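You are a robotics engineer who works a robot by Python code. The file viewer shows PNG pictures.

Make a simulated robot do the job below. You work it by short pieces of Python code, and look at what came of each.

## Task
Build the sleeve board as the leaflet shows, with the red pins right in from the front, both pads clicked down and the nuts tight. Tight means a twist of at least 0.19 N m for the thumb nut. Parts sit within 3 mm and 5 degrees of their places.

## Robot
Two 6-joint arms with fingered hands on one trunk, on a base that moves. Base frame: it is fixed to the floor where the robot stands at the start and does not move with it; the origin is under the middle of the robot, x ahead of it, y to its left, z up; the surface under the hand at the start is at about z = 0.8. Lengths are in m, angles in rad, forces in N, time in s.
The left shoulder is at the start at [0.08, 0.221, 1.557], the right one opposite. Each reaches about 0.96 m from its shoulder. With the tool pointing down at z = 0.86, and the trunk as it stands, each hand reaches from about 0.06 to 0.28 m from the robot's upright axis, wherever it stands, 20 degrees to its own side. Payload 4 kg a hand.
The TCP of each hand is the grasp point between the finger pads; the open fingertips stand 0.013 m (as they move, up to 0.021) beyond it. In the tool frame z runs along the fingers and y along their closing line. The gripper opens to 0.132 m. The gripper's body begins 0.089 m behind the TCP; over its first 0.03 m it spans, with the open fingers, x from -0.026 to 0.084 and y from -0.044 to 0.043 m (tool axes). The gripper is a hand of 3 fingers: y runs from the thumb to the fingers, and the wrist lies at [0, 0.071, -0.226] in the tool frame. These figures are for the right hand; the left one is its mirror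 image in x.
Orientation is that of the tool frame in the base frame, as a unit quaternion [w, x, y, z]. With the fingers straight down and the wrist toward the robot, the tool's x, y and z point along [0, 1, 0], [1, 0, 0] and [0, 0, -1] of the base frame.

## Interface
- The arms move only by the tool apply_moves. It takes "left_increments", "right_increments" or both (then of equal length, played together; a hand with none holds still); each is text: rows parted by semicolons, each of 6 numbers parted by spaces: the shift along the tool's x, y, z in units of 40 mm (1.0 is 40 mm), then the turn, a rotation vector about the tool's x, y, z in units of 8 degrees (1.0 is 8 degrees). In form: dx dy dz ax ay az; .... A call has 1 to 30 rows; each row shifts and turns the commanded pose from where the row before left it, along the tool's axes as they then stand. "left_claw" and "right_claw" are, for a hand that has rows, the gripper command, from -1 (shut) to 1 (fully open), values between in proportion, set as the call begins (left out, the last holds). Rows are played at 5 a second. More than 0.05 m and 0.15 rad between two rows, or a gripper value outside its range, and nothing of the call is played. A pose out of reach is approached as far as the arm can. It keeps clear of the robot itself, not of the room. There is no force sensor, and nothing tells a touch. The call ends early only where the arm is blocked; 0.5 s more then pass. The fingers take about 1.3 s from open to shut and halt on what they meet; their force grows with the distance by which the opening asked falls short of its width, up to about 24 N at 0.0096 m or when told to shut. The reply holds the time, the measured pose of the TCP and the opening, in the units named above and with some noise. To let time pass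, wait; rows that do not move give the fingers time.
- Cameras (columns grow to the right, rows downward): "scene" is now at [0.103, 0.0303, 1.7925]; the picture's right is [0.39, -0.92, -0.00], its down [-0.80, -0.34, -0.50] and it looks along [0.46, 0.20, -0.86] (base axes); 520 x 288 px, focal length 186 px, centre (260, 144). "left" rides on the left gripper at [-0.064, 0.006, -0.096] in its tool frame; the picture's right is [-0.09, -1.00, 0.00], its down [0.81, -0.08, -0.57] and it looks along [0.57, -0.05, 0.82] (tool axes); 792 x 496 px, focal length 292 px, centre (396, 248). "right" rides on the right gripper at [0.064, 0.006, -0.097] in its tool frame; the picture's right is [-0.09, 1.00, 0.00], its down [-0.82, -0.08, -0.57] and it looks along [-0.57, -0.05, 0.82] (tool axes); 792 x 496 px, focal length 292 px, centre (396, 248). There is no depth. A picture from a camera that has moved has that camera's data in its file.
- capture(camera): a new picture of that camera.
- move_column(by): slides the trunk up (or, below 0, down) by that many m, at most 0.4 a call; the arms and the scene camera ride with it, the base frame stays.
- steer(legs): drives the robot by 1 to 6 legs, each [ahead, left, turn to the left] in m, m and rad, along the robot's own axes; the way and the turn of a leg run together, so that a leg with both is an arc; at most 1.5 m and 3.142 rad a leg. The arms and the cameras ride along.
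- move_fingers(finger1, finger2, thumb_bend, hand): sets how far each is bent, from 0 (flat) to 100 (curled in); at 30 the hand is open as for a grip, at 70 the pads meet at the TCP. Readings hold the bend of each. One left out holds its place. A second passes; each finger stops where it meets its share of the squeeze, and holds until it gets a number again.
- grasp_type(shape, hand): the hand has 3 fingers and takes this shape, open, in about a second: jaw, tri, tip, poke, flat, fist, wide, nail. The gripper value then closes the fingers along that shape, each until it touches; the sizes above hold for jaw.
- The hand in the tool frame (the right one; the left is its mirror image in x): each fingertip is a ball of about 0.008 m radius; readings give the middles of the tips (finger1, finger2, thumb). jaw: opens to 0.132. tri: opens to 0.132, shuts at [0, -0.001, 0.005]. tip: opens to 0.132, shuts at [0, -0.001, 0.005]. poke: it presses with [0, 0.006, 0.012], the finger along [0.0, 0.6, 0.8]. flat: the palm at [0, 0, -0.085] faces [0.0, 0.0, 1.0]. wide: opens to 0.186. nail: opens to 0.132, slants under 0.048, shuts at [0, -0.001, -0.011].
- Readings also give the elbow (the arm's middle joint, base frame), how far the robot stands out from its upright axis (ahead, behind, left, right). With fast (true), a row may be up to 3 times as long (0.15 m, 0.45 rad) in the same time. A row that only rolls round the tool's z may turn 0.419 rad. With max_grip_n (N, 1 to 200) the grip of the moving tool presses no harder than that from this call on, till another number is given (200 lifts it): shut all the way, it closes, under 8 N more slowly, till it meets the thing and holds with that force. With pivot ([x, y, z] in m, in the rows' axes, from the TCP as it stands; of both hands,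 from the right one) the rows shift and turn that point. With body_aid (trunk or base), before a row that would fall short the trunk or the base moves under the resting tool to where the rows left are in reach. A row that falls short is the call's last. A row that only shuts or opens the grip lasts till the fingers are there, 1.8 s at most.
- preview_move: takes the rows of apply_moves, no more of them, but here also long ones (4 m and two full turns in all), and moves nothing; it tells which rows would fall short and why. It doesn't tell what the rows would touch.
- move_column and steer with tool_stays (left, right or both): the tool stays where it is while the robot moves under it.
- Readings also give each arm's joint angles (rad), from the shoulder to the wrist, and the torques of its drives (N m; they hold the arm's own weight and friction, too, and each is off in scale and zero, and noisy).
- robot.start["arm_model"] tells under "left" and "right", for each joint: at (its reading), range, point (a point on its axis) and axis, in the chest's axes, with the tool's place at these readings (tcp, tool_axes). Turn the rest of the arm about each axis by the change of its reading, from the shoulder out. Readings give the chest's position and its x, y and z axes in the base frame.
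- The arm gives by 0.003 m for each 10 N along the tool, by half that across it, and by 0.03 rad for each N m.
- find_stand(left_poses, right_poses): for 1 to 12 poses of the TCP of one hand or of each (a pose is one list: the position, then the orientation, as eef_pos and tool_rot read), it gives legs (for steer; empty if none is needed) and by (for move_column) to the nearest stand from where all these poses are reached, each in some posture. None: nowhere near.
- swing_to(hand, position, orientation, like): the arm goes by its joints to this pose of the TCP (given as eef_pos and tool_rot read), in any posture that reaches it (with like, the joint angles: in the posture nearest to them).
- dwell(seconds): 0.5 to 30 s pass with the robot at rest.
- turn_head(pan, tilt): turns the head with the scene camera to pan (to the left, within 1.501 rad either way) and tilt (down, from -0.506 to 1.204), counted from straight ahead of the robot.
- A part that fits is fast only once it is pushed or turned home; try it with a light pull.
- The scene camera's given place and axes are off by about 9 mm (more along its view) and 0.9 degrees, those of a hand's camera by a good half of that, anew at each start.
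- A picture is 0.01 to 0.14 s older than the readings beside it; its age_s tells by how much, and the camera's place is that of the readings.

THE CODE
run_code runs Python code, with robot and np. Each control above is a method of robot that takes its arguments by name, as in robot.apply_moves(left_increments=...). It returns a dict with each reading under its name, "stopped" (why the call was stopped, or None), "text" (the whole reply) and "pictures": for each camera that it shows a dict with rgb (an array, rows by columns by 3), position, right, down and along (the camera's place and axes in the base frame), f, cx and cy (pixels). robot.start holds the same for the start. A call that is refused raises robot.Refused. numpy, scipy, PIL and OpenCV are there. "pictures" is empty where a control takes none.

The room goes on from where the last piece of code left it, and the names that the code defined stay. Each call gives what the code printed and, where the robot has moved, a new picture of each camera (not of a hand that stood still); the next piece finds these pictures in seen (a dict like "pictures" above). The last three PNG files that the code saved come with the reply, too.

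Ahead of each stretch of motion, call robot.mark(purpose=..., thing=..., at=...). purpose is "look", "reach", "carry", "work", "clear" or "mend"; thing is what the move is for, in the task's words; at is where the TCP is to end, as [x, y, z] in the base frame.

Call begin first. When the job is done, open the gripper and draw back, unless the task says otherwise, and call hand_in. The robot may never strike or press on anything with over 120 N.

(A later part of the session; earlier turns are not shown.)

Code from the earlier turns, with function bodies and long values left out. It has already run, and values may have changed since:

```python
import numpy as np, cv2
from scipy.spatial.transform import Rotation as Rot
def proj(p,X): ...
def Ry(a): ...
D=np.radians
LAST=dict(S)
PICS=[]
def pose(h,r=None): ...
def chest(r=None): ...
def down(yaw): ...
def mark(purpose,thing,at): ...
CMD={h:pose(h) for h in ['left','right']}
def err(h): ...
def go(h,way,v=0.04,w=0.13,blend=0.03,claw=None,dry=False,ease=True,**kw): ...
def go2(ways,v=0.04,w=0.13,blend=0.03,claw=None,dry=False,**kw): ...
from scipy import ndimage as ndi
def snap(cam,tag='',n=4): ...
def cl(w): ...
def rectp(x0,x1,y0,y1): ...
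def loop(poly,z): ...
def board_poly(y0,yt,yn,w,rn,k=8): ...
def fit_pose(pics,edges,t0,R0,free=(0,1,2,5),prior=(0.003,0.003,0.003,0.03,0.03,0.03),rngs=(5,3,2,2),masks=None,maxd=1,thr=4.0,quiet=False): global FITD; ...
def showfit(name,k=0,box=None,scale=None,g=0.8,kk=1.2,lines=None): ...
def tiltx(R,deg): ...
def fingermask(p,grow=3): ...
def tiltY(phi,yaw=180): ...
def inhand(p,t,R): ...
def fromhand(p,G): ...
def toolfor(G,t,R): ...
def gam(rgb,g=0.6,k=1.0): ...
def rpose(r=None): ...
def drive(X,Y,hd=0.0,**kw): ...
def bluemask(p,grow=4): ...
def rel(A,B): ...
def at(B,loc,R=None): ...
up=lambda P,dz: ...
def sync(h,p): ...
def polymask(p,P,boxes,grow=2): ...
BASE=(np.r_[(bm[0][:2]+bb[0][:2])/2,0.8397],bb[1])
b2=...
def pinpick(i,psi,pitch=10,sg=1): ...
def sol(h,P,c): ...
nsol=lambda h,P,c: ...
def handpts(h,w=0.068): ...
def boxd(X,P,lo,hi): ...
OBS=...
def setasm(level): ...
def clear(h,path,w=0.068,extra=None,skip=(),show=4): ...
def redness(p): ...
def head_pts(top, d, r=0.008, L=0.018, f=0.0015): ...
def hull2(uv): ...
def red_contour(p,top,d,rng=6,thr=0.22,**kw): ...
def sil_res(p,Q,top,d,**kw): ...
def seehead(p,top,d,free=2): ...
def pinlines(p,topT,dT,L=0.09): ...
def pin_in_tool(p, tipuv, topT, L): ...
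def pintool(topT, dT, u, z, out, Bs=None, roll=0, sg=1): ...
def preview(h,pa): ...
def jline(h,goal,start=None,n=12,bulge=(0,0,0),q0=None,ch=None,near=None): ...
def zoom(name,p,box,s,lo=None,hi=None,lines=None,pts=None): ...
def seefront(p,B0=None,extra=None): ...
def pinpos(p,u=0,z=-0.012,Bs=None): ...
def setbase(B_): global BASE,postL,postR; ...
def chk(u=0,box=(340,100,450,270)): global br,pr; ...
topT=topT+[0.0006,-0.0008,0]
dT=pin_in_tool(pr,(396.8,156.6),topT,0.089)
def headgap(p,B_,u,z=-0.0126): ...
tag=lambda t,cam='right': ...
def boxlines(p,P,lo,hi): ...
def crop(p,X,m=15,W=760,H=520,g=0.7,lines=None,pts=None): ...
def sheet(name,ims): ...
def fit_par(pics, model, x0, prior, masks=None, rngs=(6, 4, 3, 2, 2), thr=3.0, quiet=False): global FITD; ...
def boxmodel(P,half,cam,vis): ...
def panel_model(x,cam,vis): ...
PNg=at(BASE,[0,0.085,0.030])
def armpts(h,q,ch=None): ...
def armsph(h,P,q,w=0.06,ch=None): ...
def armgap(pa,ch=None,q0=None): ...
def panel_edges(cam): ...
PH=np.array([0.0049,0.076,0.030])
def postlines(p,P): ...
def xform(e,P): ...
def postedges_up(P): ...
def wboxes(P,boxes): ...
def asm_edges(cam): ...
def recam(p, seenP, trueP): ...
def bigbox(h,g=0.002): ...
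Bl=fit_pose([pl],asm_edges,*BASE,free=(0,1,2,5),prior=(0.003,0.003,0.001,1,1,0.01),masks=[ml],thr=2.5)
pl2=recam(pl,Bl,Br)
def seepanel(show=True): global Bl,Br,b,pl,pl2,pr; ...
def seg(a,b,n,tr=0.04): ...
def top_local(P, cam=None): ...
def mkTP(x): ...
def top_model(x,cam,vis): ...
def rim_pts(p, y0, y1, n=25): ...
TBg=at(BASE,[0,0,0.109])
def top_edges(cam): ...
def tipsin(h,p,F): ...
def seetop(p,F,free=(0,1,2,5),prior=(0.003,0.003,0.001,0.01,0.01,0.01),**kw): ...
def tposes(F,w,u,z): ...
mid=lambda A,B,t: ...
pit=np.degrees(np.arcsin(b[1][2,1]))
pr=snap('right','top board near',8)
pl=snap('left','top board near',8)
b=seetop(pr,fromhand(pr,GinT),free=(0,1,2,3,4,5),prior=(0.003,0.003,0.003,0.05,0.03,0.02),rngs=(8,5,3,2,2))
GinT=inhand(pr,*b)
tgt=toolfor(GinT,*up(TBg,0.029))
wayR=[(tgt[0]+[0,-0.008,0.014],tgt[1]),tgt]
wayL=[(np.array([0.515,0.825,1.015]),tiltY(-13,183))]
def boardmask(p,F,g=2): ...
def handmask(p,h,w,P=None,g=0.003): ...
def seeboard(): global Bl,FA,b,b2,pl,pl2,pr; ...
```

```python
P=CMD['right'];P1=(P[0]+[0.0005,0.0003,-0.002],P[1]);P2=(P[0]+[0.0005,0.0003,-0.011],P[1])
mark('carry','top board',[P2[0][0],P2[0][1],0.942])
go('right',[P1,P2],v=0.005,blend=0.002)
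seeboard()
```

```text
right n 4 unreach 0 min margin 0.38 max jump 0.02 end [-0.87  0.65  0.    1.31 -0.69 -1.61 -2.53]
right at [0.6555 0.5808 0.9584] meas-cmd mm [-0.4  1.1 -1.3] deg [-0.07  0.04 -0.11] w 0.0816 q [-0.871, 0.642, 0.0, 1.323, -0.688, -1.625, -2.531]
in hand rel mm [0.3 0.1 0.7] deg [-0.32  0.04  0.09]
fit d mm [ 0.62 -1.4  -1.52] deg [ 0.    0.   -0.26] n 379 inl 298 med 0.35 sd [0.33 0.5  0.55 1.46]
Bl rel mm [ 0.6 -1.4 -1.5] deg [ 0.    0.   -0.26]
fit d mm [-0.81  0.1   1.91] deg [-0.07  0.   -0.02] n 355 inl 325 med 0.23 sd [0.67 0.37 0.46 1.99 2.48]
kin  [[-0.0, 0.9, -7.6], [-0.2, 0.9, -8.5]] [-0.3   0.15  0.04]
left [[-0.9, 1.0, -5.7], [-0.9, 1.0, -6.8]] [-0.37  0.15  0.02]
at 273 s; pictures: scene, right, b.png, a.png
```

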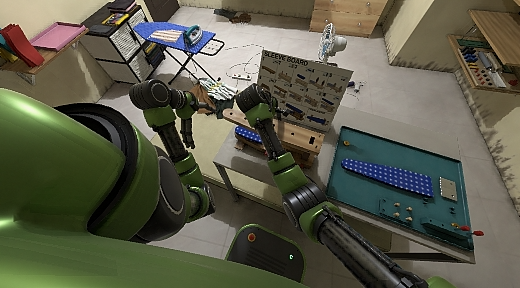

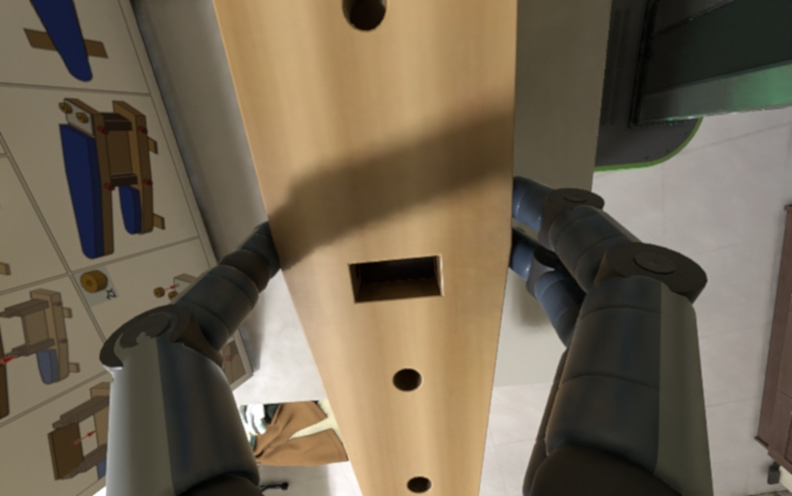

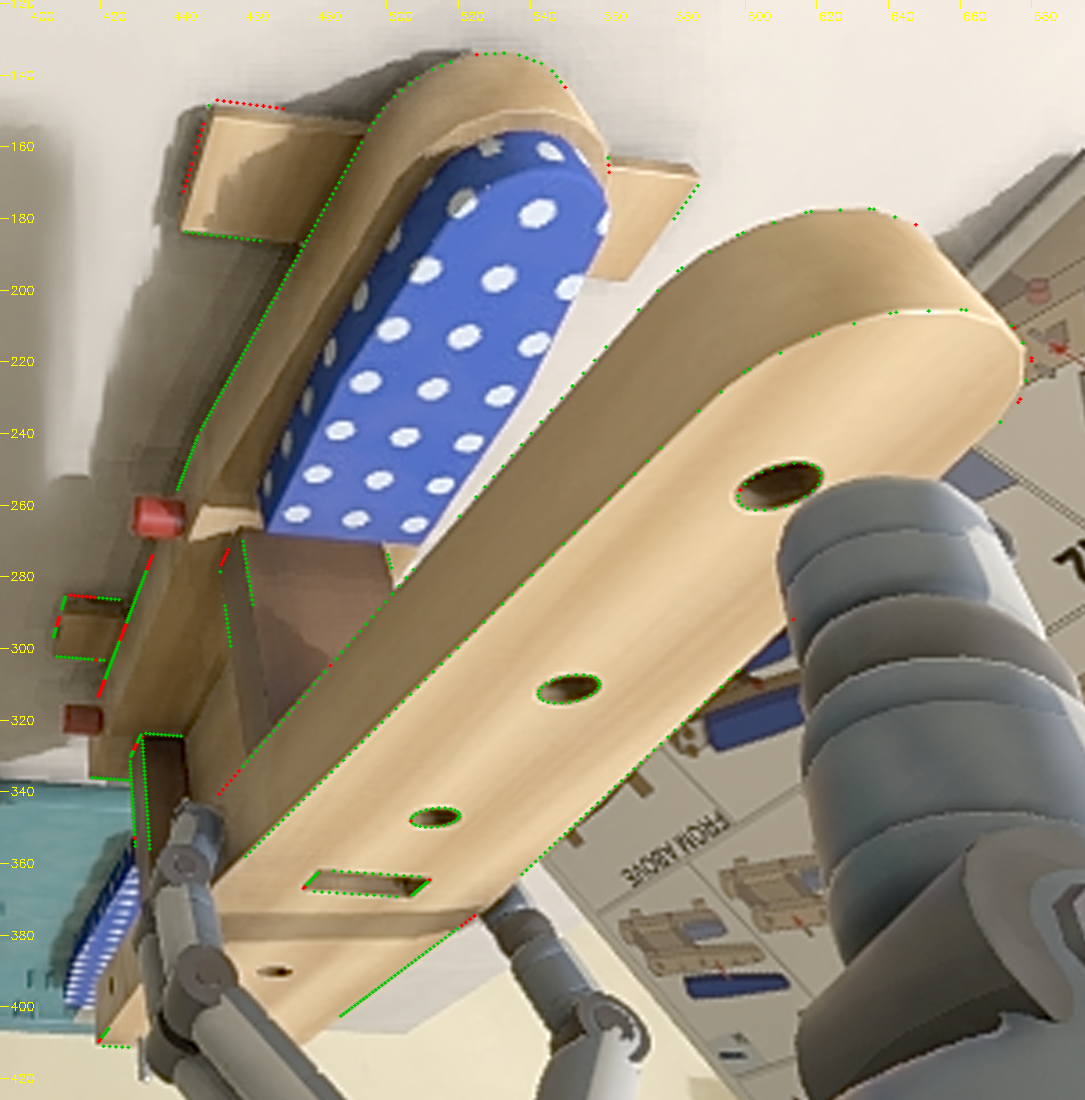

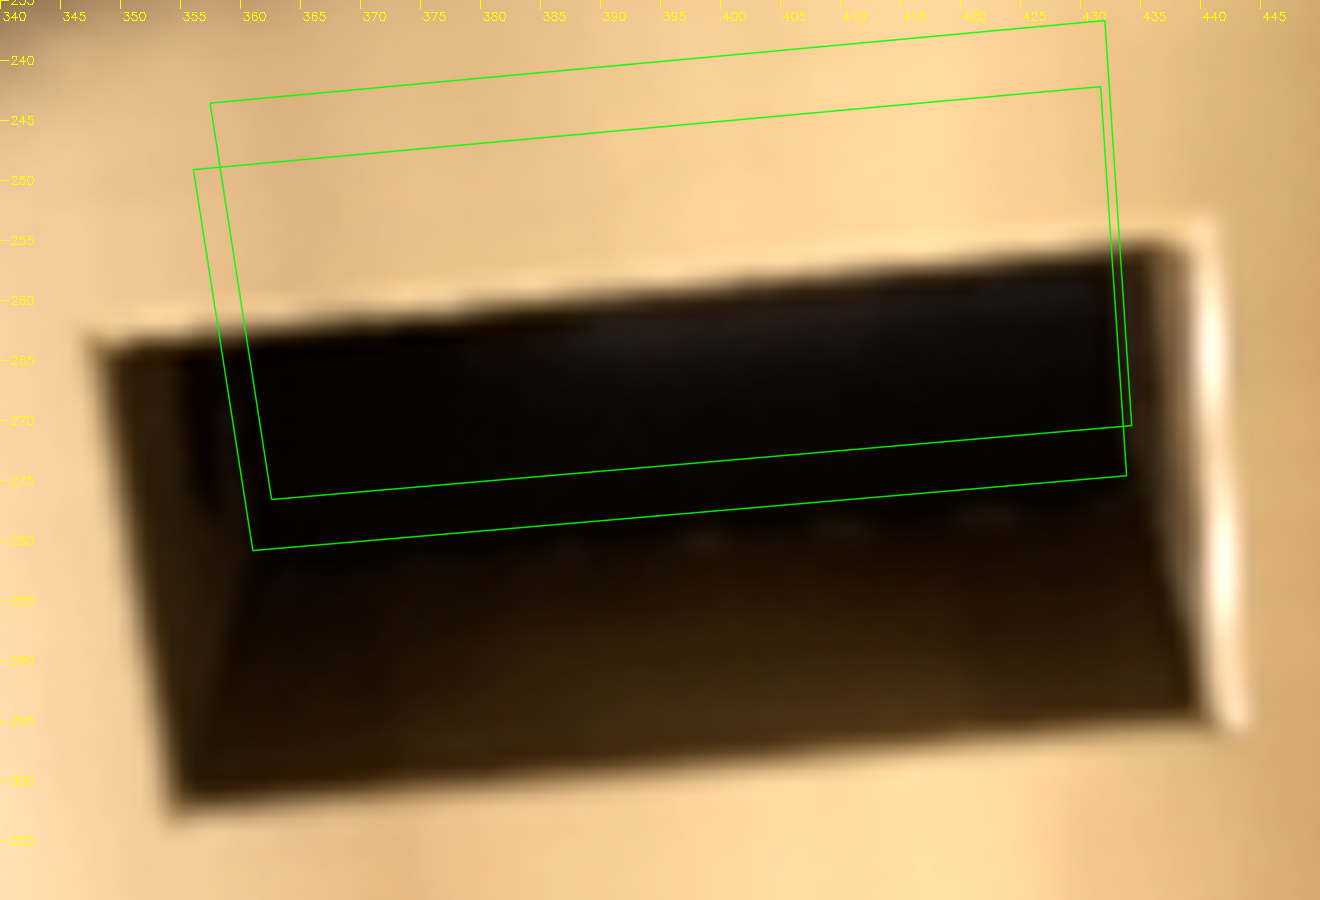

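```python
P=CMD['right'];P2=(P[0]+[0,-0.0006,-0.0205],P[1])
mark('carry','top board',P2[0])
go('right',[P2],v=0.008,blend=0.002)
seeboard()
```

```text
right n 4 unreach 0 min margin 0.40 max jump 0.02 end [-0.86  0.63  0.    1.28 -0.69 -1.57 -2.5 ]
right at [0.6554 0.58   0.9429] meas-cmd mm [-0.5  0.9  3.7] deg [-0.03  0.21 -0.06] w 0.0816 q [-0.869, 0.634, 0.0, 1.29, -0.684, -1.592, -2.506]
in hand rel mm [ 0.1 -0.  -0.2] deg [0.1  0.41 0.03]
fit d mm [ 0.24 -1.27 -1.54] deg [ 0.    0.   -0.33] n 369 inl 277 med 0.36 sd [0.38 0.52 0.68 1.62]
Bl rel mm [ 0.2 -1.3 -1.5] deg [ 0.    0.   -0.33]
fit d mm [-0.75  0.03  2.38] deg [-0.23  0.   -0.01] n 366 inl 333 med 0.3 sd [0.6  0.36 0.47 2.07 2.38]
kin  [[-0.1, 0.4, -23.8], [-0.0, 0.4, -23.5]] [ 0.09  0.61 -0.03]
left [[-0.9, 0.4, -21.4], [-0.8, 0.4, -21.9]] [-0.14  0.61 -0.05]
at 274 s; pictures: scene, right, b.png, a.png
```

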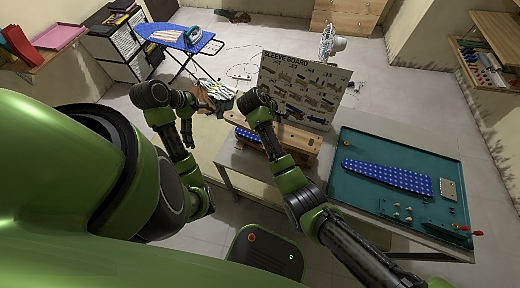

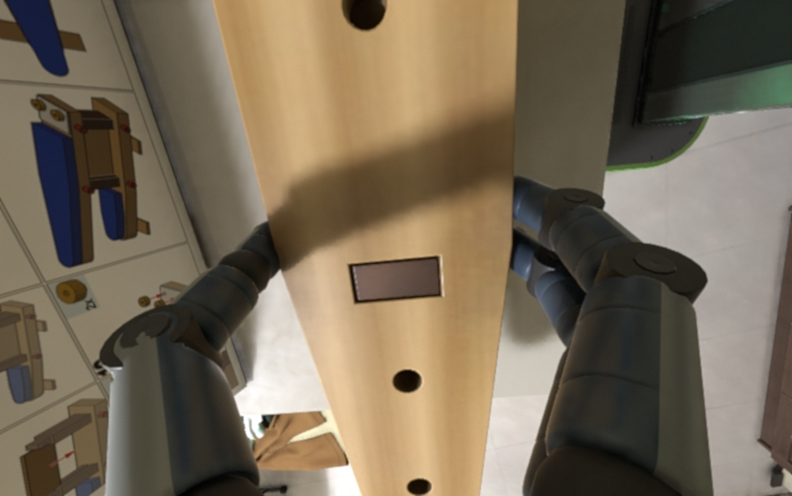

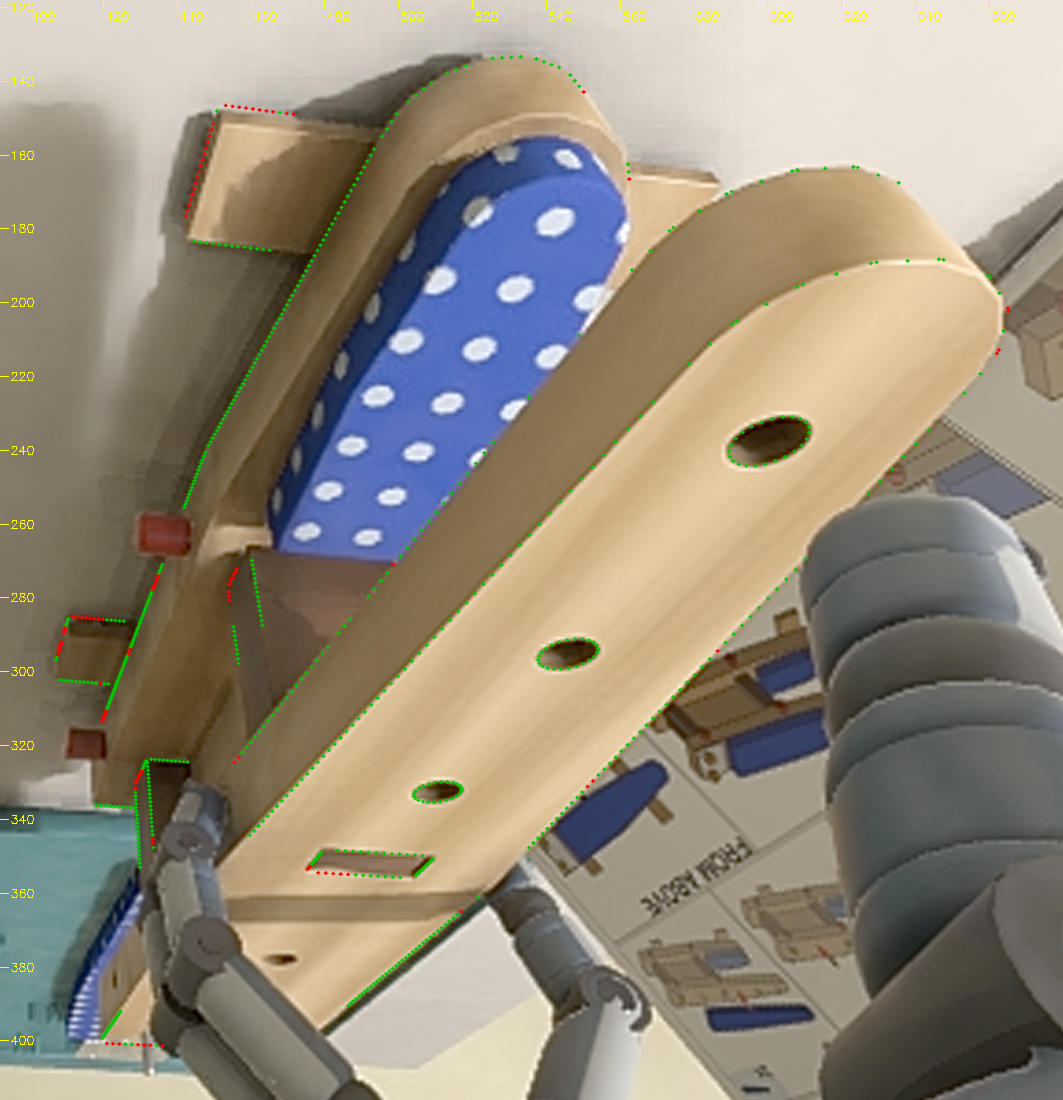

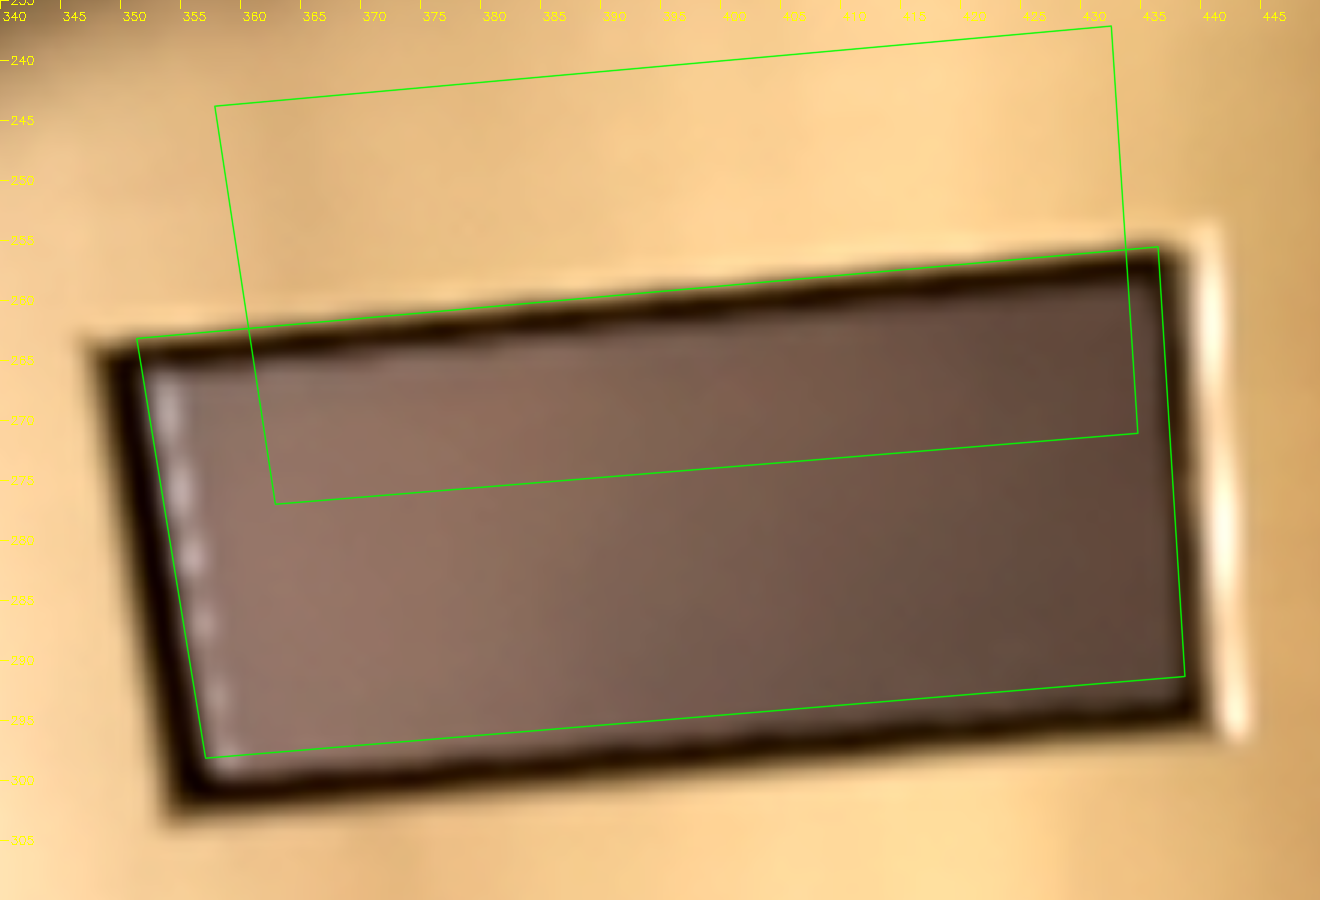

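```python
print(topT,dT, chest()[0], rpose()[0])
print([(i,p['tag'],p['cam']) for i,p in enumerate(PICS)][-120:])
```

```text
[-0.0016  0.0033 -0.0044] [0.0795 0.0004 0.9968] [0.1262 0.4188 1.3575] [0.1237 0.4194 0.    ]
[(62, 'x', 'right'), (63, 'x', 'left'), (64, 'x', 'right'), (65, 'x', 'left'), (66, 'x', 'right'), (67, 'x', 'left'), (68, 'x', 'right'), (69, 'x', 'left'), (70, 'x', 'right'), (71, 'x', 'left'), (72, 'x', 'right'), (73, 'x', 'left'), (74, 'after pad', 'right'), (75, 'after pad', 'left'), (76, 's6', 'scene'), (77, 'l6', 'left'), (78, 'r6', 'right'), (79, 'over mortises', 'left'), (80, 'over A', 'right'), (81, 'pre post B', 'right'), (82, 'at post B', 'right'), (83, 'post B lifted', 'right'), (84, 'post B over mortise', 'right'), (85, 'watch post B', 'left'), (86, 'post', 'right'), (87, 'post', 'left'), (88, 'post', 'right'), (89, 'post', 'left'), (90, 'post', 'right'), (91, 'post', 'left'), (92, 'post', 'right'), (93, 'post', 'left'), (94, 'pre post A', 'right'), (95, 'post B placed', 'left'), (96, 'at post A', 'right'), (97, 'post A gripped', 'right'), (98, 'post A lifted', 'right'), (99, 'post A near mortise', 'right'), (100, 'far', 'left'), (101, 'post A', 'right'), (102, 'post A', 'right'), (103, 'post A', 'right'), (104, 'post A', 'right'), (105, 'x', 'left'), (106, 'x', 'scene'), (107, 'post A released', 'right'), (108, 'pre pin', 'right'), (109, 'at pin', 'right'), (110, 'pin gripped', 'right'), (111, 'pin lifted', 'right'), (112, 'pin before hole 1', 'right'), (113, 'pin before hole 1', 'left'), (114, 'pin at hole 1', 'right'), (115, 'pin in hole 1', 'right'), (116, 'pin in hole 1', 'left'), (117, 'pin before hole 1', 'right'), (118, 'behind base', 'left'), (119, 'pin at hole 1', 'right'), (120, 'behind base', 'left'), (121, 'pin at hole 1', 'right'),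 (122, 'pin going in', 'right'), (123, 'pin going in', 'right'), (124, 'pin going in', 'right'), (125, 'pin 1 in', 'left'), (126, 'pin going in', 'right'), (127, 'pin 1 pressed', 'left'), (128, 'pin going in', 'right'), (129, 'pin 1 pulled', 'left'), (130, 'pin going in', 'right'), (131, 'pin 1 released', 'right'), (132, 'pre pin 2', 'right'), (133, 'at pin 2', 'right'), (134, 'pin 2 gripped', 'right'), (135, 'pin 2 lifted', 'right'), (136, 'pin before hole 2', 'right'), (137, 'pin at hole 2', 'right'), (138, 'pin at hole 2', 'right'), (139, 'pin going in', 'right'), (140, 'pin going in', 'right'), (141, 'pin going in', 'right'), (142, 'pin 2 released', 'right'), (143, 'beside base', 'right'), (144, 'park', 'left'), (145, 'pre panel', 'right'), (146, 'park', 'left'), (147, 'at panel', 'right'), (148, 'panel gripped', 'right'), (149, 'panel lifted', 'right'), (150, 'panel near base', 'right'), (151, 'panel near base', 'left'), (152, 'panel above posts', 'right'), (153, 'panel above posts', 'left'), (154, 'panel', 'right'), (155, 'panel', 'left'), (156, 'panel', 'right'), (157, 'panel', 'left'), (158, 'panel', 'right'), (159, 'panel', 'left'), (160, 'panel placed', 'right'), (161, 'panel placed', 'left'), (162, 'x', 'right'), (163, 'over posts', 'left'), (164, 'pre top board', 'right'), (165, 'pre top board taper', 'right'), (166, 'in gaps', 'right'), (167, 'board eased', 'right'), (168, 'at top board', 'right'), (169, 'top board gripped', 'right'), (170, 'top board lifted', 'right'), (171, 'top board up', 'right'), (172, 'top board near', 'right'), (173, 'top board near', 'left'), (174, 'top board', 'right'), (175, 'top board', 'left'), (176, 'top board', 'right'), (177, 'top board', 'left'), (178, 'top board', 'right'), (179, 'top board', 'left'), (180, 'top board', 'right'),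 (181, 'top board', 'left')]
at 274 s; pictures: none, as the robot has not moved
```

```python
from PIL import Image
p=tag('top board near','right');Image.fromarray(gam(p['rgb'],0.7,1.3).astype(np.uint8)).resize((1584,992),Image.BICUBIC).save('a.png')
p=tag('top board up','right');Image.fromarray(gam(p['rgb'],0.7,1.3).astype(np.uint8)).resize((1584,992),Image.BICUBIC).save('b.png')
p=tag('at panel','right');Image.fromarray(gam(p['rgb'],0.7,1.3).astype(np.uint8)).resize((1584,992),Image.BICUBIC).save('c.png')
```

```text
at 274 s; pictures: a.png, b.png, c.png
```

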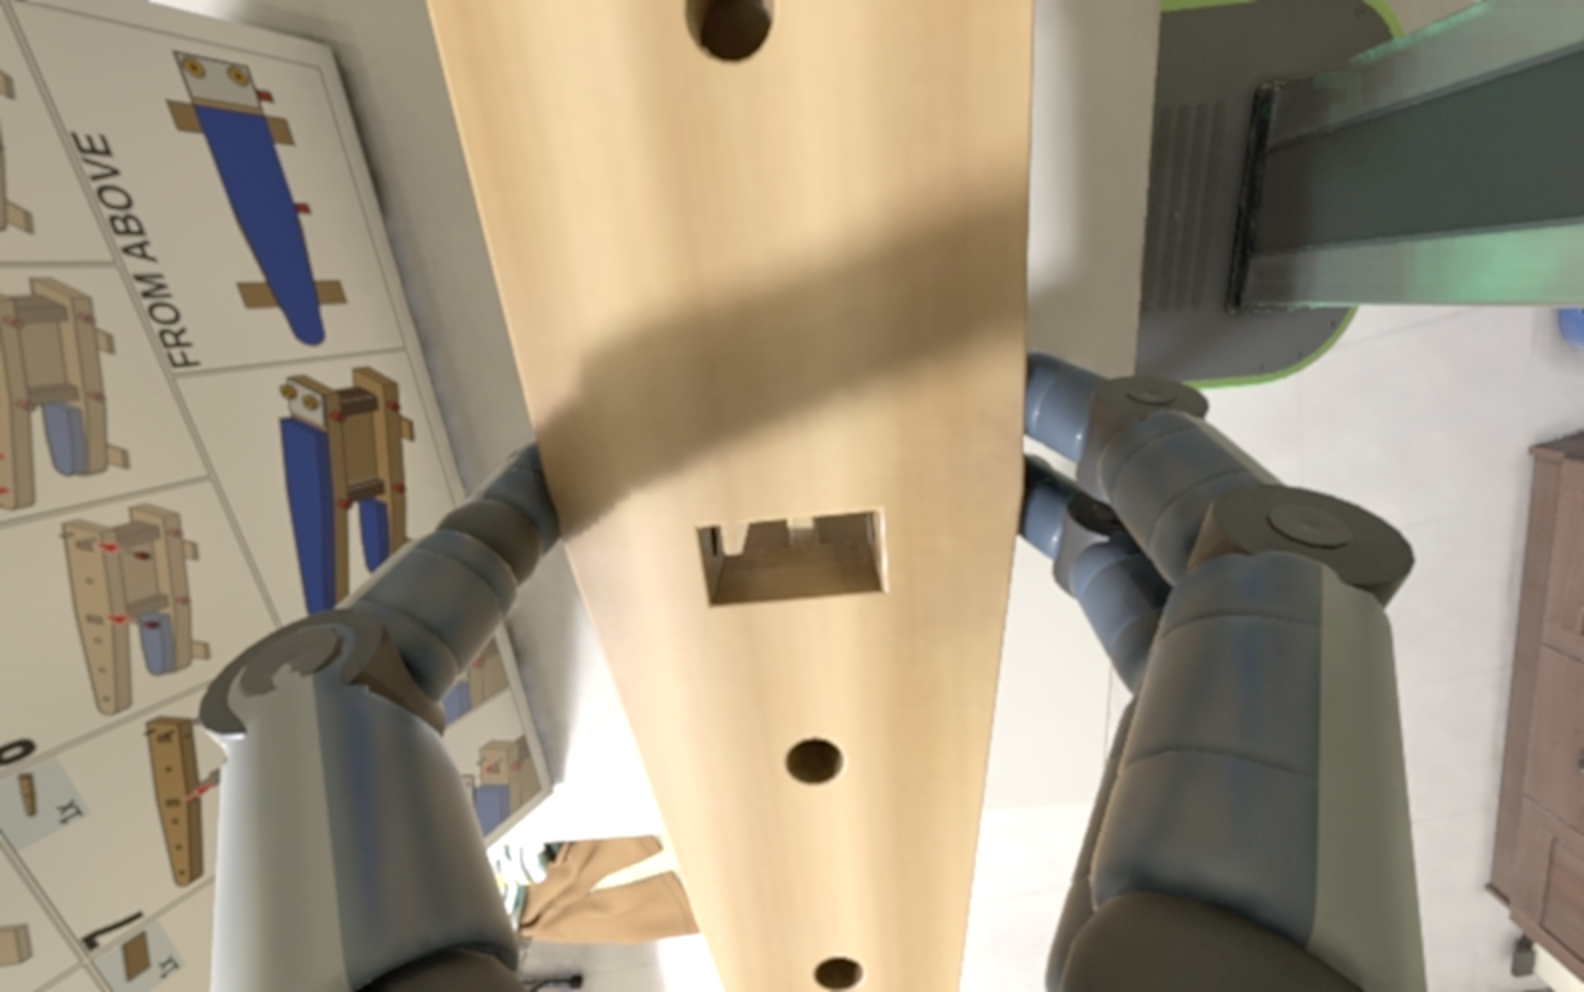

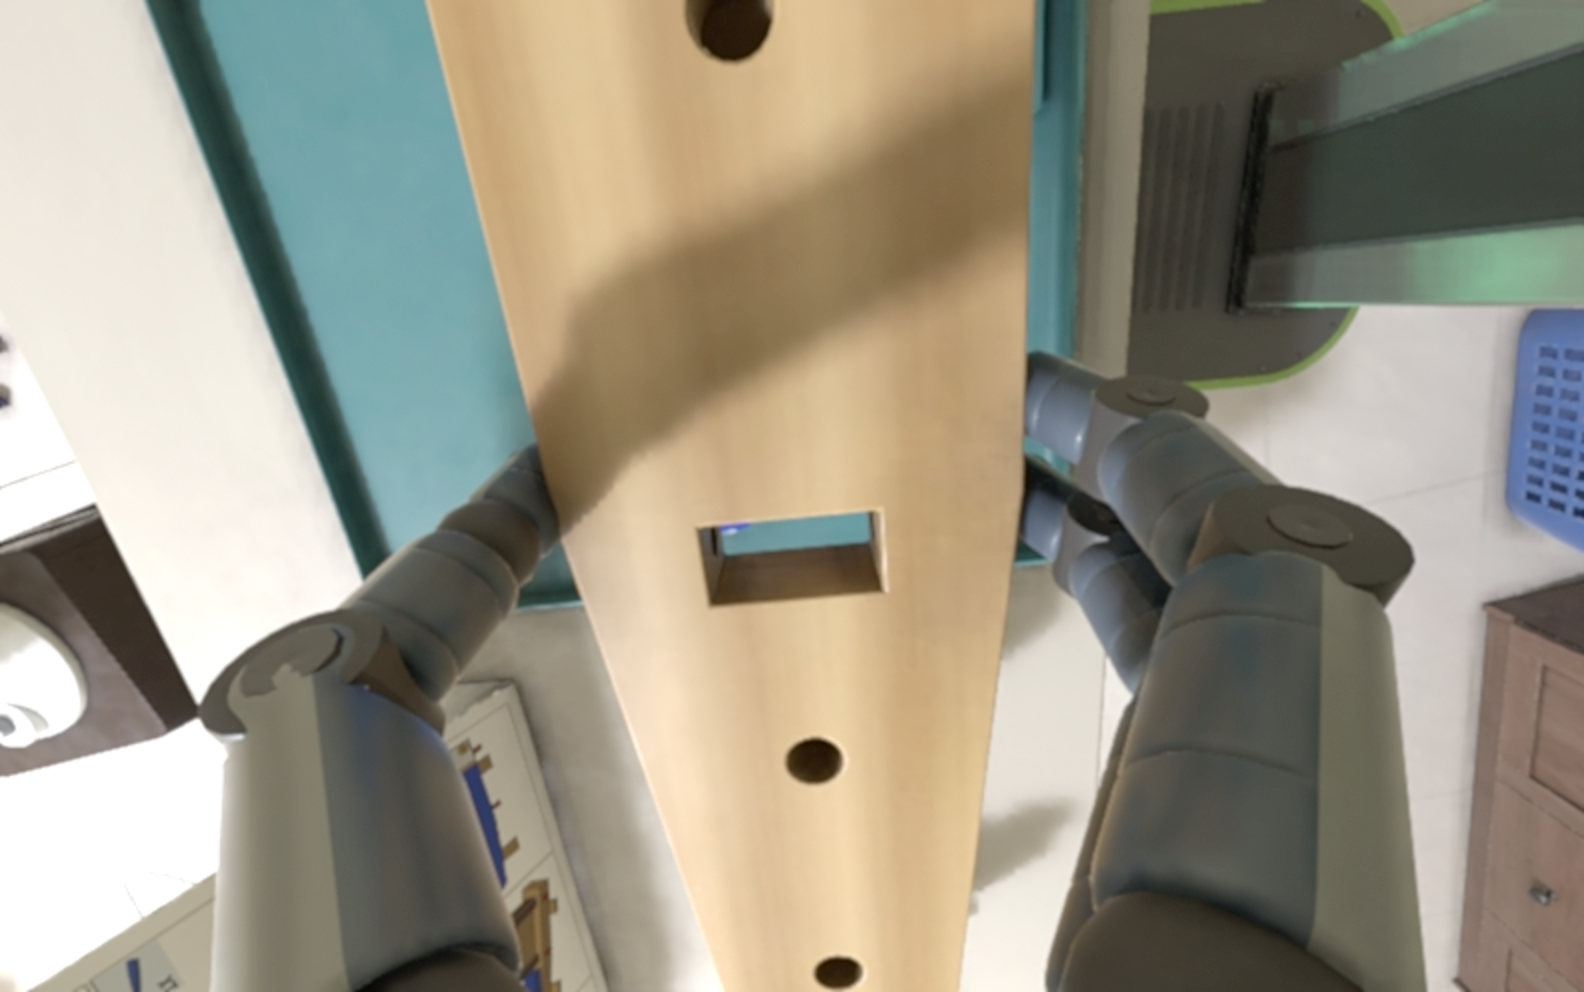

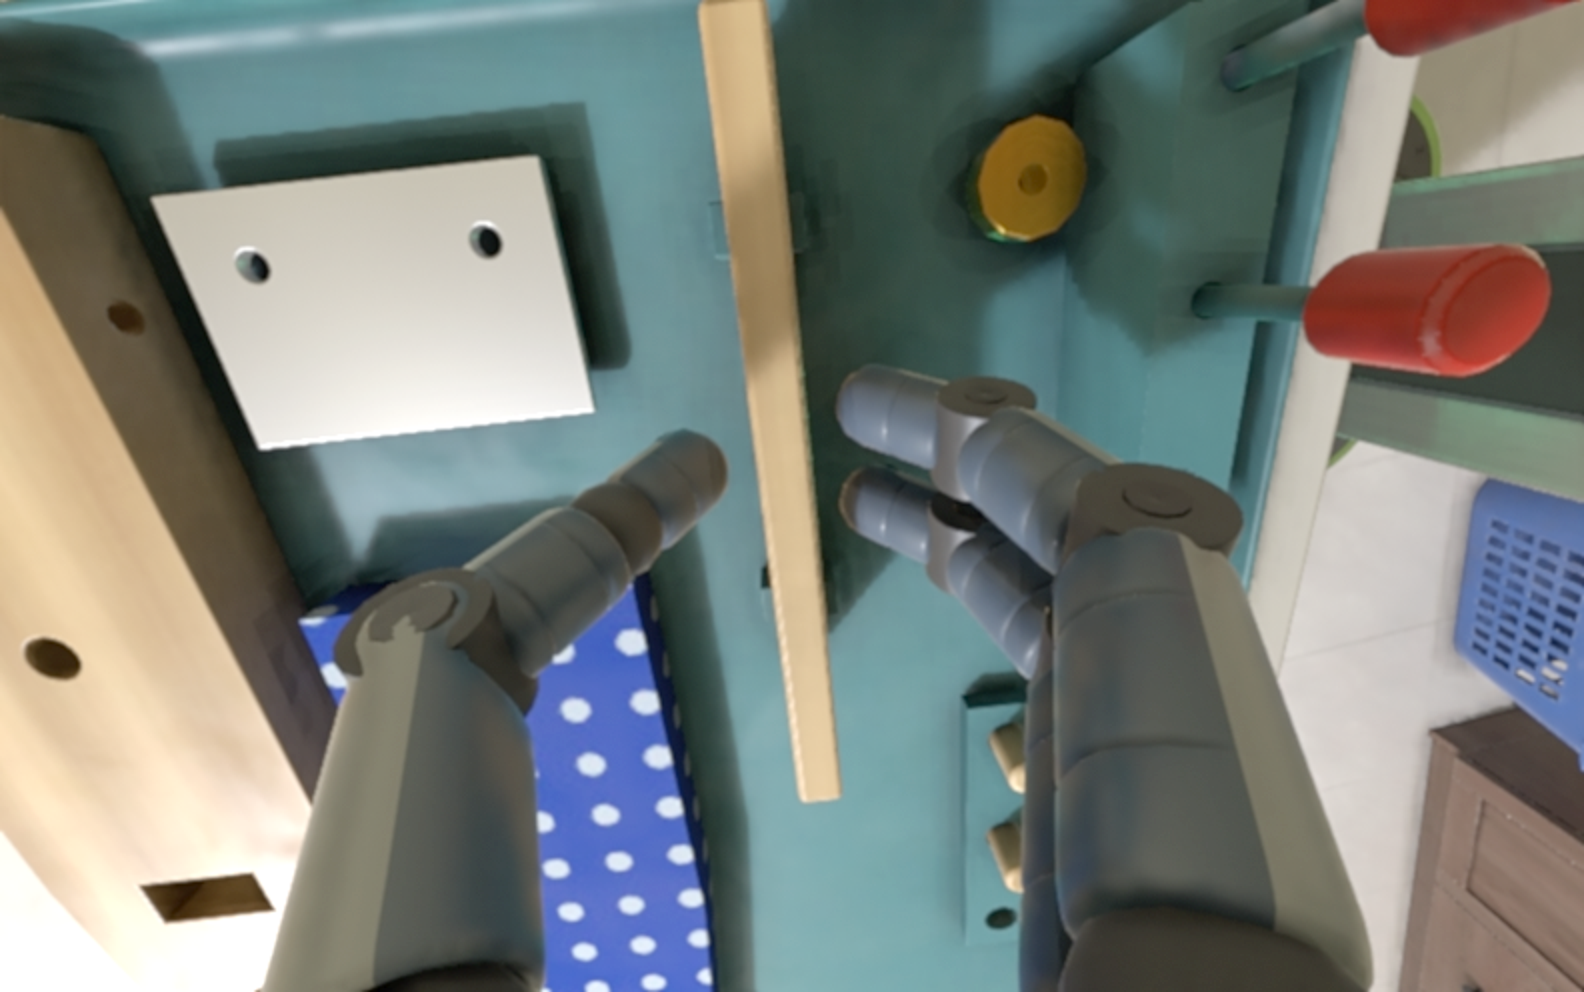

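```python
OBS['top']=(BASE,(-0.045,-0.04,0.085),(0.045,0.40,0.110));OBS['studs']=(BASE,(-0.03,-0.027,0.11),(0.03,-0.019,0.13));OBS['panel']=(BASE,(-0.004,0,0),(0.004,0.17,0.085))
c=chest()[0]
for dY,dz in ((0,0),(-0.045,0.023),(-0.045,0),(-0.1,0)):
    cc=c+[0,dY,dz];print('stand',cc.round(3))
    for i in (2,3):
        for psi in (90,105,120,135): print(' pin',i,psi,nsol('right',pinpick(i,psi),cc),nsol('right',up(pinpick(i,psi),0.06),cc))
    for u in (0,0.17):
        for out in (0.075,0): print(' hole',u,out,sol('right',pintool(topT,dT,u,0.097,out),cc))
print(LAST['right_joint angles'])
```

```text
stand [0.126 0.419 1.358]
 pin 2 90 [([0.72, 0.21, 0.0, 1.81, -0.41, -1.42, -2.29], 0.59)] [([0.72, 0.27, 0.0, 1.91, -0.41, -1.57, -2.36], 0.44)]
 pin 2 105 [([0.77, 0.2, 0.0, 1.82, -0.23, -1.33, -2.56], 0.44)] [([0.77, 0.26, 0.0, 1.92, -0.22, -1.49, -2.6], 0.4)]
 pin 2 120 [([0.82, 0.21, 0.0, 1.81, -0.02, -1.29, -2.85], 0.15)] [([0.82, 0.27, 0.0, 1.91, -0.02, -1.46, -2.85], 0.15)]
 pin 2 135 [([0.86, 0.23, 0.0, 1.78, 0.19, -1.31, -3.13], -0.13)] [([0.86, 0.29, 0.0, 1.88, 0.18, -1.47, -3.1], -0.1)]
 pin 3 90 [([0.79, 0.28, 0.0, 1.71, -0.38, -1.37, -2.34], 0.64)] [([0.79, 0.34, 0.0, 1.81, -0.37, -1.52, -2.4], 0.49)]
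 pin 3 105 [([0.83, 0.27, 0.0, 1.72, -0.19, -1.29, -2.61], 0.39)] [([0.83, 0.33, 0.0, 1.82, -0.18, -1.45, -2.64], 0.36)]
 pin 3 120 [([0.87, 0.28, 0.0, 1.7, 0.02, -1.26, -2.9], 0.1)] [([0.87, 0.34, 0.0, 1.8, 0.02, -1.42, -2.9], 0.1)]
 pin 3 135 [([0.91, 0.31, 0.0, 1.66, 0.22, -1.29, 3.09], -0.09)] [([0.91, 0.37, 0.0, 1.76, 0.22, -1.44, 3.13], -0.13)]
 hole 0 0.075 [([-1.02, -0.53, 0.0, 2.04, -1.57, -0.31, -3.07], -0.07), ([-1.02, -0.53, 0.0, 2.04, 1.57, 0.31, 0.07], 0.53)]
 hole 0 0 [([-0.74, -0.4, 0.0, 1.96, -0.55, -0.06, 2.18], 0.61), ([-0.74, -0.4, 0.0, 1.96, 2.59, 0.06, -0.97], 0.27)]
 hole 0.17 0.075 [([-1.29, -0.11, 0.0, 1.72, -1.41, -0.58, 3.04], -0.03), ([-1.29, -0.11, 0.0, 1.72, 1.74, 0.58, -0.11], 0.58)]
 hole 0.17 0 [([-1.09, -0.04, 0.0, 1.64, -1.33, -0.39, 2.96], 0.05), ([-1.09, -0.04, 0.0, 1.64, 1.81, 0.39, -0.19], 0.77)]
stand [0.126 0.374 1.38 ]
 pin 2 90 [([0.64, 0.12, 0.0, 1.85, -0.46, -1.41, -2.21], 0.6)] [([0.64, 0.18, 0.0, 1.96, -0.45, -1.56, -2.28], 0.45)]
 pin 2 105 [([0.69, 0.1, 0.0, 1.87, -0.28, -1.31, -2.48], 0.52)] [([0.69, 0.16, 0.0, 1.98, -0.27, -1.47, -2.53], 0.48)]
 pin 2 120 [([0.74, 0.11, 0.0, 1.86, -0.07, -1.26, -2.77], 0.23)] [([0.74, 0.17, 0.0, 1.98, -0.07, -1.43, -2.79], 0.22)]
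 pin 2 135 [([0.79, 0.13, 0.0, 1.84, 0.14, -1.26, -3.07], -0.07)] [([0.79, 0.19, 0.0, 1.95, 0.14, -1.43, -3.05], -0.05)]
 pin 3 90 [([0.71, 0.18, 0.0, 1.77, -0.42, -1.36, -2.26], 0.64)] [([0.71, 0.24, 0.0, 1.88, -0.41, -1.52, -2.33], 0.49)]
 pin 3 105 [([0.76, 0.17, 0.0, 1.78, -0.23, -1.27, -2.54], 0.46)] [([0.76, 0.23, 0.0, 1.89, -0.23, -1.44, -2.58], 0.42)]
 pin 3 120 [([0.81, 0.18, 0.0, 1.77, -0.02, -1.23, -2.84], 0.16)] [([0.81, 0.24, 0.0, 1.88, -0.02, -1.4, -2.84], 0.16)]
 pin 3 135 [([0.85, 0.2, 0.0, 1.74, 0.19, -1.25, -3.14], -0.14)] [([0.85, 0.26, 0.0, 1.85, 0.18, -1.41, -3.11], -0.1)]
 hole 0 0.075 [([-1.13, -0.41, 0.0, 1.9, -1.61, -0.41, -3.02], -0.02), ([-1.13, -0.41, 0.0, 1.9, 1.53, 0.41, 0.12], 0.67)]
 hole 0 0 [([-0.87, -0.3, 0.0, 1.82, -1.52, -0.16, -3.13], -0.13), ([-0.87, -0.3, 0.0, 1.82, 1.62, 0.16, 0.01], 0.75)]
 hole 0.17 0.075 [([-1.32, 0.01, 0.0, 1.52, -1.52, -0.61, -3.11], -0.11), ([-1.32, 0.01, 0.0, 1.52, 1.62, 0.61, 0.03], 0.54)]
 hole 0.17 0 [([-1.14, 0.08, 0.0, 1.44, -1.53, -0.43, -3.1], -0.1), ([-1.14, 0.08, 0.0, 1.44, 1.61, 0.43, 0.04], 0.72)]
stand [0.126 0.374 1.358]
 pin 2 90 [([0.64, 0.14, 0.0, 1.9, -0.46, -1.47, -2.23], 0.54)] [([0.64, 0.21, 0.0, 2.0, -0.45, -1.62, -2.31], 0.39)]
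 pin 2 105 [([0.69, 0.12, 0.0, 1.92, -0.27, -1.37, -2.5], 0.5)] [([0.69, 0.19, 0.0, 2.02, -0.27, -1.54, -2.54], 0.46)]
 pin 2 120 [([0.74, 0.13, 0.0, 1.91, -0.07, -1.32, -2.78], 0.22)] [([0.74, 0.2, 0.0, 2.01, -0.07, -1.49, -2.79], 0.21)]
 pin 2 135 [([0.79, 0.15, 0.0, 1.89, 0.14, -1.33, -3.06], -0.06)] [([0.79, 0.21, 0.0, 1.99, 0.14, -1.49, -3.04], -0.04)]
 pin 3 90 [([0.71, 0.2, 0.0, 1.82, -0.42, -1.42, -2.29], 0.59)] [([0.71, 0.27, 0.0, 1.92, -0.41, -1.57, -2.35], 0.43)]
 pin 3 105 [([0.76, 0.19, 0.0, 1.83, -0.23, -1.34, -2.56], 0.45)] [([0.76, 0.26, 0.0, 1.93, -0.23, -1.5, -2.59], 0.41)]
 pin 3 120 [([0.81, 0.2, 0.0, 1.82, -0.02, -1.3, -2.84], 0.16)] [([0.81, 0.26, 0.0, 1.92, -0.02, -1.46, -2.84], 0.16)]
 pin 3 135 [([0.85, 0.22, 0.0, 1.79, 0.18, -1.31, -3.13], -0.12)] [([0.85, 0.28, 0.0, 1.89, 0.18, -1.47, -3.1], -0.09)]
 hole 0 0.075 [([-1.13, -0.42, 0.0, 1.97, -1.47, -0.41, 3.1], -0.1), ([-1.13, -0.42, 0.0, 1.97, 1.68, 0.41, -0.04], 0.59)]
 hole 0 0 [([-0.87, -0.31, 0.0, 1.89, -1.13, -0.17, 2.76], 0.24), ([-0.87, -0.31, 0.0, 1.89, 2.01, 0.17, -0.38], 0.67)]
 hole 0.17 0.075 [([-1.32, 0.0, 0.0, 1.6, -1.42, -0.62, 3.06], -0.05), ([-1.32, 0.0, 0.0, 1.6, 1.72, 0.62, -0.09], 0.54)]
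 hole 0.17 0 [([-1.14, 0.07, 0.0, 1.52, -1.39, -0.44, 3.02], -0.02), ([-1.14, 0.07, 0.0, 1.52, 1.75, 0.44, -0.12], 0.72)]
stand [0.126 0.319 1.358]
 pin 2 90 [([0.53, 0.06, 0.0, 1.99, -0.51, -1.53, -2.15], 0.48)] [([0.53, 0.13, 0.0, 2.1, -0.52, -1.69, -2.24], 0.32)]
 pin 2 105 [([0.58, 0.04, 0.0, 2.01, -0.34, -1.42, -2.41], 0.55)] [([0.58, 0.12, 0.0, 2.12, -0.34, -1.59, -2.47], 0.42)]
 pin 2 120 [([0.63, 0.04, 0.0, 2.02, -0.14, -1.35, -2.68], 0.32)] [([0.63, 0.11, 0.0, 2.12, -0.14, -1.53, -2.71], 0.29)]
 pin 2 135 [([0.68, 0.05, 0.0, 2.0, 0.07, -1.34, -2.97], 0.03)] [([0.68, 0.13, 0.0, 2.1, 0.07, -1.52, -2.96], 0.05)]
 pin 3 90 [([0.61, 0.12, 0.0, 1.93, -0.47, -1.48, -2.21], 0.52)] [([0.61, 0.19, 0.0, 2.03, -0.47, -1.64, -2.29], 0.37)]
 pin 3 105 [([0.66, 0.1, 0.0, 1.94, -0.29, -1.38, -2.47], 0.53)] [([0.66, 0.17, 0.0, 2.05, -0.29, -1.55, -2.52], 0.46)]
 pin 3 120 [([0.71, 0.1, 0.0, 1.94, -0.09, -1.33, -2.75], 0.25)] [([0.71, 0.17, 0.0, 2.04, -0.09, -1.5, -2.77], 0.23)]
 pin 3 135 [([0.76, 0.12, 0.0, 1.92, 0.12, -1.33, -3.04], -0.04)] [([0.76, 0.19, 0.0, 2.02, 0.12, -1.5, -3.02], -0.02)]
 hole 0 0.075 [([-1.21, -0.29, 0.0, 1.87, -1.41, -0.51, 3.05], -0.05), ([-1.21, -0.29, 0.0, 1.87, 1.73, 0.51, -0.09], 0.65)]
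 hole 0 0 [([-0.98, -0.19, 0.0, 1.8, -1.24, -0.29, 2.87], 0.13), ([-0.98, -0.19, 0.0, 1.8, 1.9, 0.29, -0.27], 0.77)]
 hole 0.17 0.075 [([-1.35, 0.15, 0.0, 1.42, -1.47, -0.64, 3.11], -0.11), ([-1.35, 0.15, 0.0, 1.42, 1.67, 0.64, -0.03], 0.51)]
 hole 0.17 0 [([-1.19, 0.22, 0.0, 1.34, -1.48, -0.48, 3.12], -0.12), ([-1.19, 0.22, 0.0, 1.34, 1.66, 0.48, -0.02], 0.67)]
[-0.869, 0.634, 0.0, 1.29, -0.684, -1.592, -2.506]
at 274 s; pictures: none, as the robot has not moved
```

```python
def pinplan(cc,pitch=10,psi=105):
    ax=np.array([0,0.0023,0.0045]);d0=Ry(D(-pitch)).T@np.array([0,0,1.]);ds=Ry(D(-(pitch-5))).T@np.array([0,0,1.]);tT=ax-d0*0.0085
    g=[]
    for i in (2,3):
        for dz in (0,0.06):
            s=nsol('right',up(pinpick(i,psi,pitch),dz),cc);g.append(s[0][1] if s else -1)
    h=[];j6=[]
    for u in (0,0.17):
        for out in (0.085,0.035,0):
            s=nsol('right',pintool(tT,ds,u,0.097,out),cc);h.append((s[0][1] if s[0][0][6]<0 else -abs(s[0][1])) if s else -1);j6.append(s[0][0][5] if s else 0)
    return min(g),min(h),max(j6)
for pitch in (10,20):
    print('pitch',pitch)
    for z in (1.358,1.40,1.44,1.48,1.52):
        print(z,[np.round(pinplan(np.array([0.126,Y,z]),pitch),2).tolist() for Y in (0.32,0.37,0.419,0.46)])
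```

```text
pitch 10
1.358 [[0.42, -0.16, -0.29], [0.41, -0.27, -0.18], [0.36, -0.6, -0.06], [0.32, -0.56, -0.01]]
1.4 [[0.51, 0.0, -0.27], [0.44, -0.02, -0.17], [0.38, -0.03, -0.07], [0.34, -0.17, -0.11]]
1.44 [[0.55, 0.23, -0.3], [0.47, 0.19, -0.22], [0.4, -0.12, -0.18], [0.35, -0.22, -0.22]]
1.48 [[0.58, 0.44, -0.37], [0.5, 0.27, -0.31], [0.42, -0.19, -0.29], [0.37, -0.24, -0.33]]
1.52 [[0.62, -1.0, 0.0], [0.53, 0.12, -0.43], [0.45, -0.21, -0.41], [0.39, -0.25, -0.44]]
pitch 20
1.358 [[0.39, -0.65, -0.42], [0.45, -0.56, -0.36], [0.39, -0.49, -0.3], [0.34, -0.56, -0.25]]
1.4 [[0.47, -0.45, -0.32], [0.46, -0.69, -0.25], [0.39, -0.62, -0.19], [0.33, -0.58, -0.14]]
1.44 [[0.55, -0.12, -0.26], [0.47, -0.33, -0.16], [0.39, -0.75, -0.07], [0.33, -0.71, -0.06]]
1.48 [[0.57, 0.09, -0.23], [0.47, 0.13, -0.13], [0.39, -0.08, -0.04], [0.33, 0.09, -0.1]]
1.52 [[0.59, 0.38, -0.26], [0.48, 0.38, -0.19], [0.39, -0.23, -0.15], [0.32, -0.02, -0.2]]
at 274 s; pictures: none, as the robot has not moved
```

```python
def marg(h,P,cc,sgn=-1):
    s=[x for x in sol(h,P,cc) if x[0][5]*sgn>0];return s[0][1] if s else -1
def dowplan(cc,h='left',yp=112,yq=140):
    g=[marg(h,(np.r_[v[:2],z],tiltx(down(yp),-4)),cc) for v in ((0.594,0.0226),(0.5535,0.0217),(0.5948,-0.0227),(0.5548,-0.0235)) for z in (0.828,0.9)]
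    k=[min(marg(h,(at(BASE,[0,u,z])[0],tiltx(down(yq),-4)),cc) for z in (0.125,0.165)) for u in (0.08,0.22,0.29,0.36)]
    return min(g),min(k)
print(sol('left',CMD['left'],chest()[0]))
for z in (1.38,1.42,1.46,1.50):
    print(z,[np.round(pinplan(np.array([0.126,Y,z]),10,112),2).tolist() for Y in (0.22,0.25,0.28,0.32)])
    for yp,yq in ((112,140),(112,170),(112,200),(135,200),(150,220)):
        print('     ',yp,yq,[np.round(dowplan(np.array([0.126,Y,z]),'left',yp,yq),2).tolist() for Y in (0.22,0.25,0.28,0.32)])
```

```text
[([0.77, 0.14, 0.0, 2.32, 0.63, -1.92, 2.89], 0.09), ([0.77, 0.14, 0.0, 2.32, -2.51, 1.92, -0.25], 0.09)]
1.38 [[0.35, -0.14, -0.41], [0.38, -0.14, -0.38], [0.42, -0.13, -0.33], [0.38, -0.12, -0.27]]
      112 140 [[0.15, 0.08], [0.13, 0.08], [0.1, 0.08], [0.07, 0.08]]
      112 170 [[0.15, 0.12], [0.13, 0.07], [0.1, 0.01], [0.07, -0.06]]
      112 200 [[0.15, -0.08], [0.13, -0.12], [0.1, -0.11], [0.07, -0.12]]
      135 200 [[-0.11, -0.08], [-0.07, -0.12], [-0.03, -0.11], [0.02, -0.12]]
      150 220 [[0.18, -0.1], [0.22, -0.06], [0.26, -0.02], [0.32, 0.03]]
1.42 [[0.42, 0.08, -0.42], [0.45, 0.07, -0.38], [0.47, 0.08, -0.34], [0.4, 0.12, -0.28]]
      112 140 [[0.17, 0.15], [0.14, 0.15], [0.12, 0.15], [-1.0, 0.16]]
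      112 170 [[0.17, 0.15], [0.14, 0.09], [0.12, 0.03], [-1.0, -0.05]]
      112 200 [[0.17, -0.07], [0.14, -0.12], [0.12, -0.1], [-1.0, -0.12]]
      135 200 [[-0.1, -0.07], [-0.06, -0.12], [-0.02, -0.1], [-1.0, -0.12]]
      150 220 [[0.2, -0.09], [0.24, -0.05], [0.29, -0.01], [-1.0, 0.05]]
1.46 [[0.51, -1.0, 0.0], [0.54, -1.0, 0.0], [0.5, 0.3, -0.38], [0.42, 0.34, -0.33]]
      112 140 [[0.2, 0.24], [0.17, 0.23], [-1.0, 0.23], [-1.0, 0.24]]
      112 170 [[0.2, 0.17], [0.17, 0.11], [-1.0, 0.04], [-1.0, -0.04]]
      112 200 [[0.2, -0.06], [0.17, -0.12], [-1.0, -0.1], [-1.0, -0.12]]
      135 200 [[-0.1, -0.06], [-0.06, -0.12], [-1.0, -0.1], [-1.0, -0.12]]
      150 220 [[0.22, -0.09], [0.27, -0.05], [-1.0, -0.0], [-1.0, 0.06]]
1.5 [[0.61, -1.0, 0.0], [0.6, -1.0, 0.0], [0.53, -1.0, 0.0], [0.45, 0.43, -0.42]]
      112 140 [[0.23, 0.32], [-1.0, 0.32], [-1.0, 0.32], [-1.0, 0.33]]
      112 170 [[0.23, 0.19], [-1.0, 0.13], [-1.0, 0.06], [-1.0, -0.04]]
      112 200 [[0.23, -0.06], [-1.0, -0.12], [-1.0, -0.1], [-1.0, -0.12]]
      135 200 [[-0.1, -0.06], [-1.0, -0.12], [-1.0, -0.1], [-1.0, -0.12]]
      150 220 [[0.25, -0.09], [-1.0, -0.04], [-1.0, 0.01], [-1.0, 0.08]]
at 274 s; pictures: none, as the robot has not moved
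```

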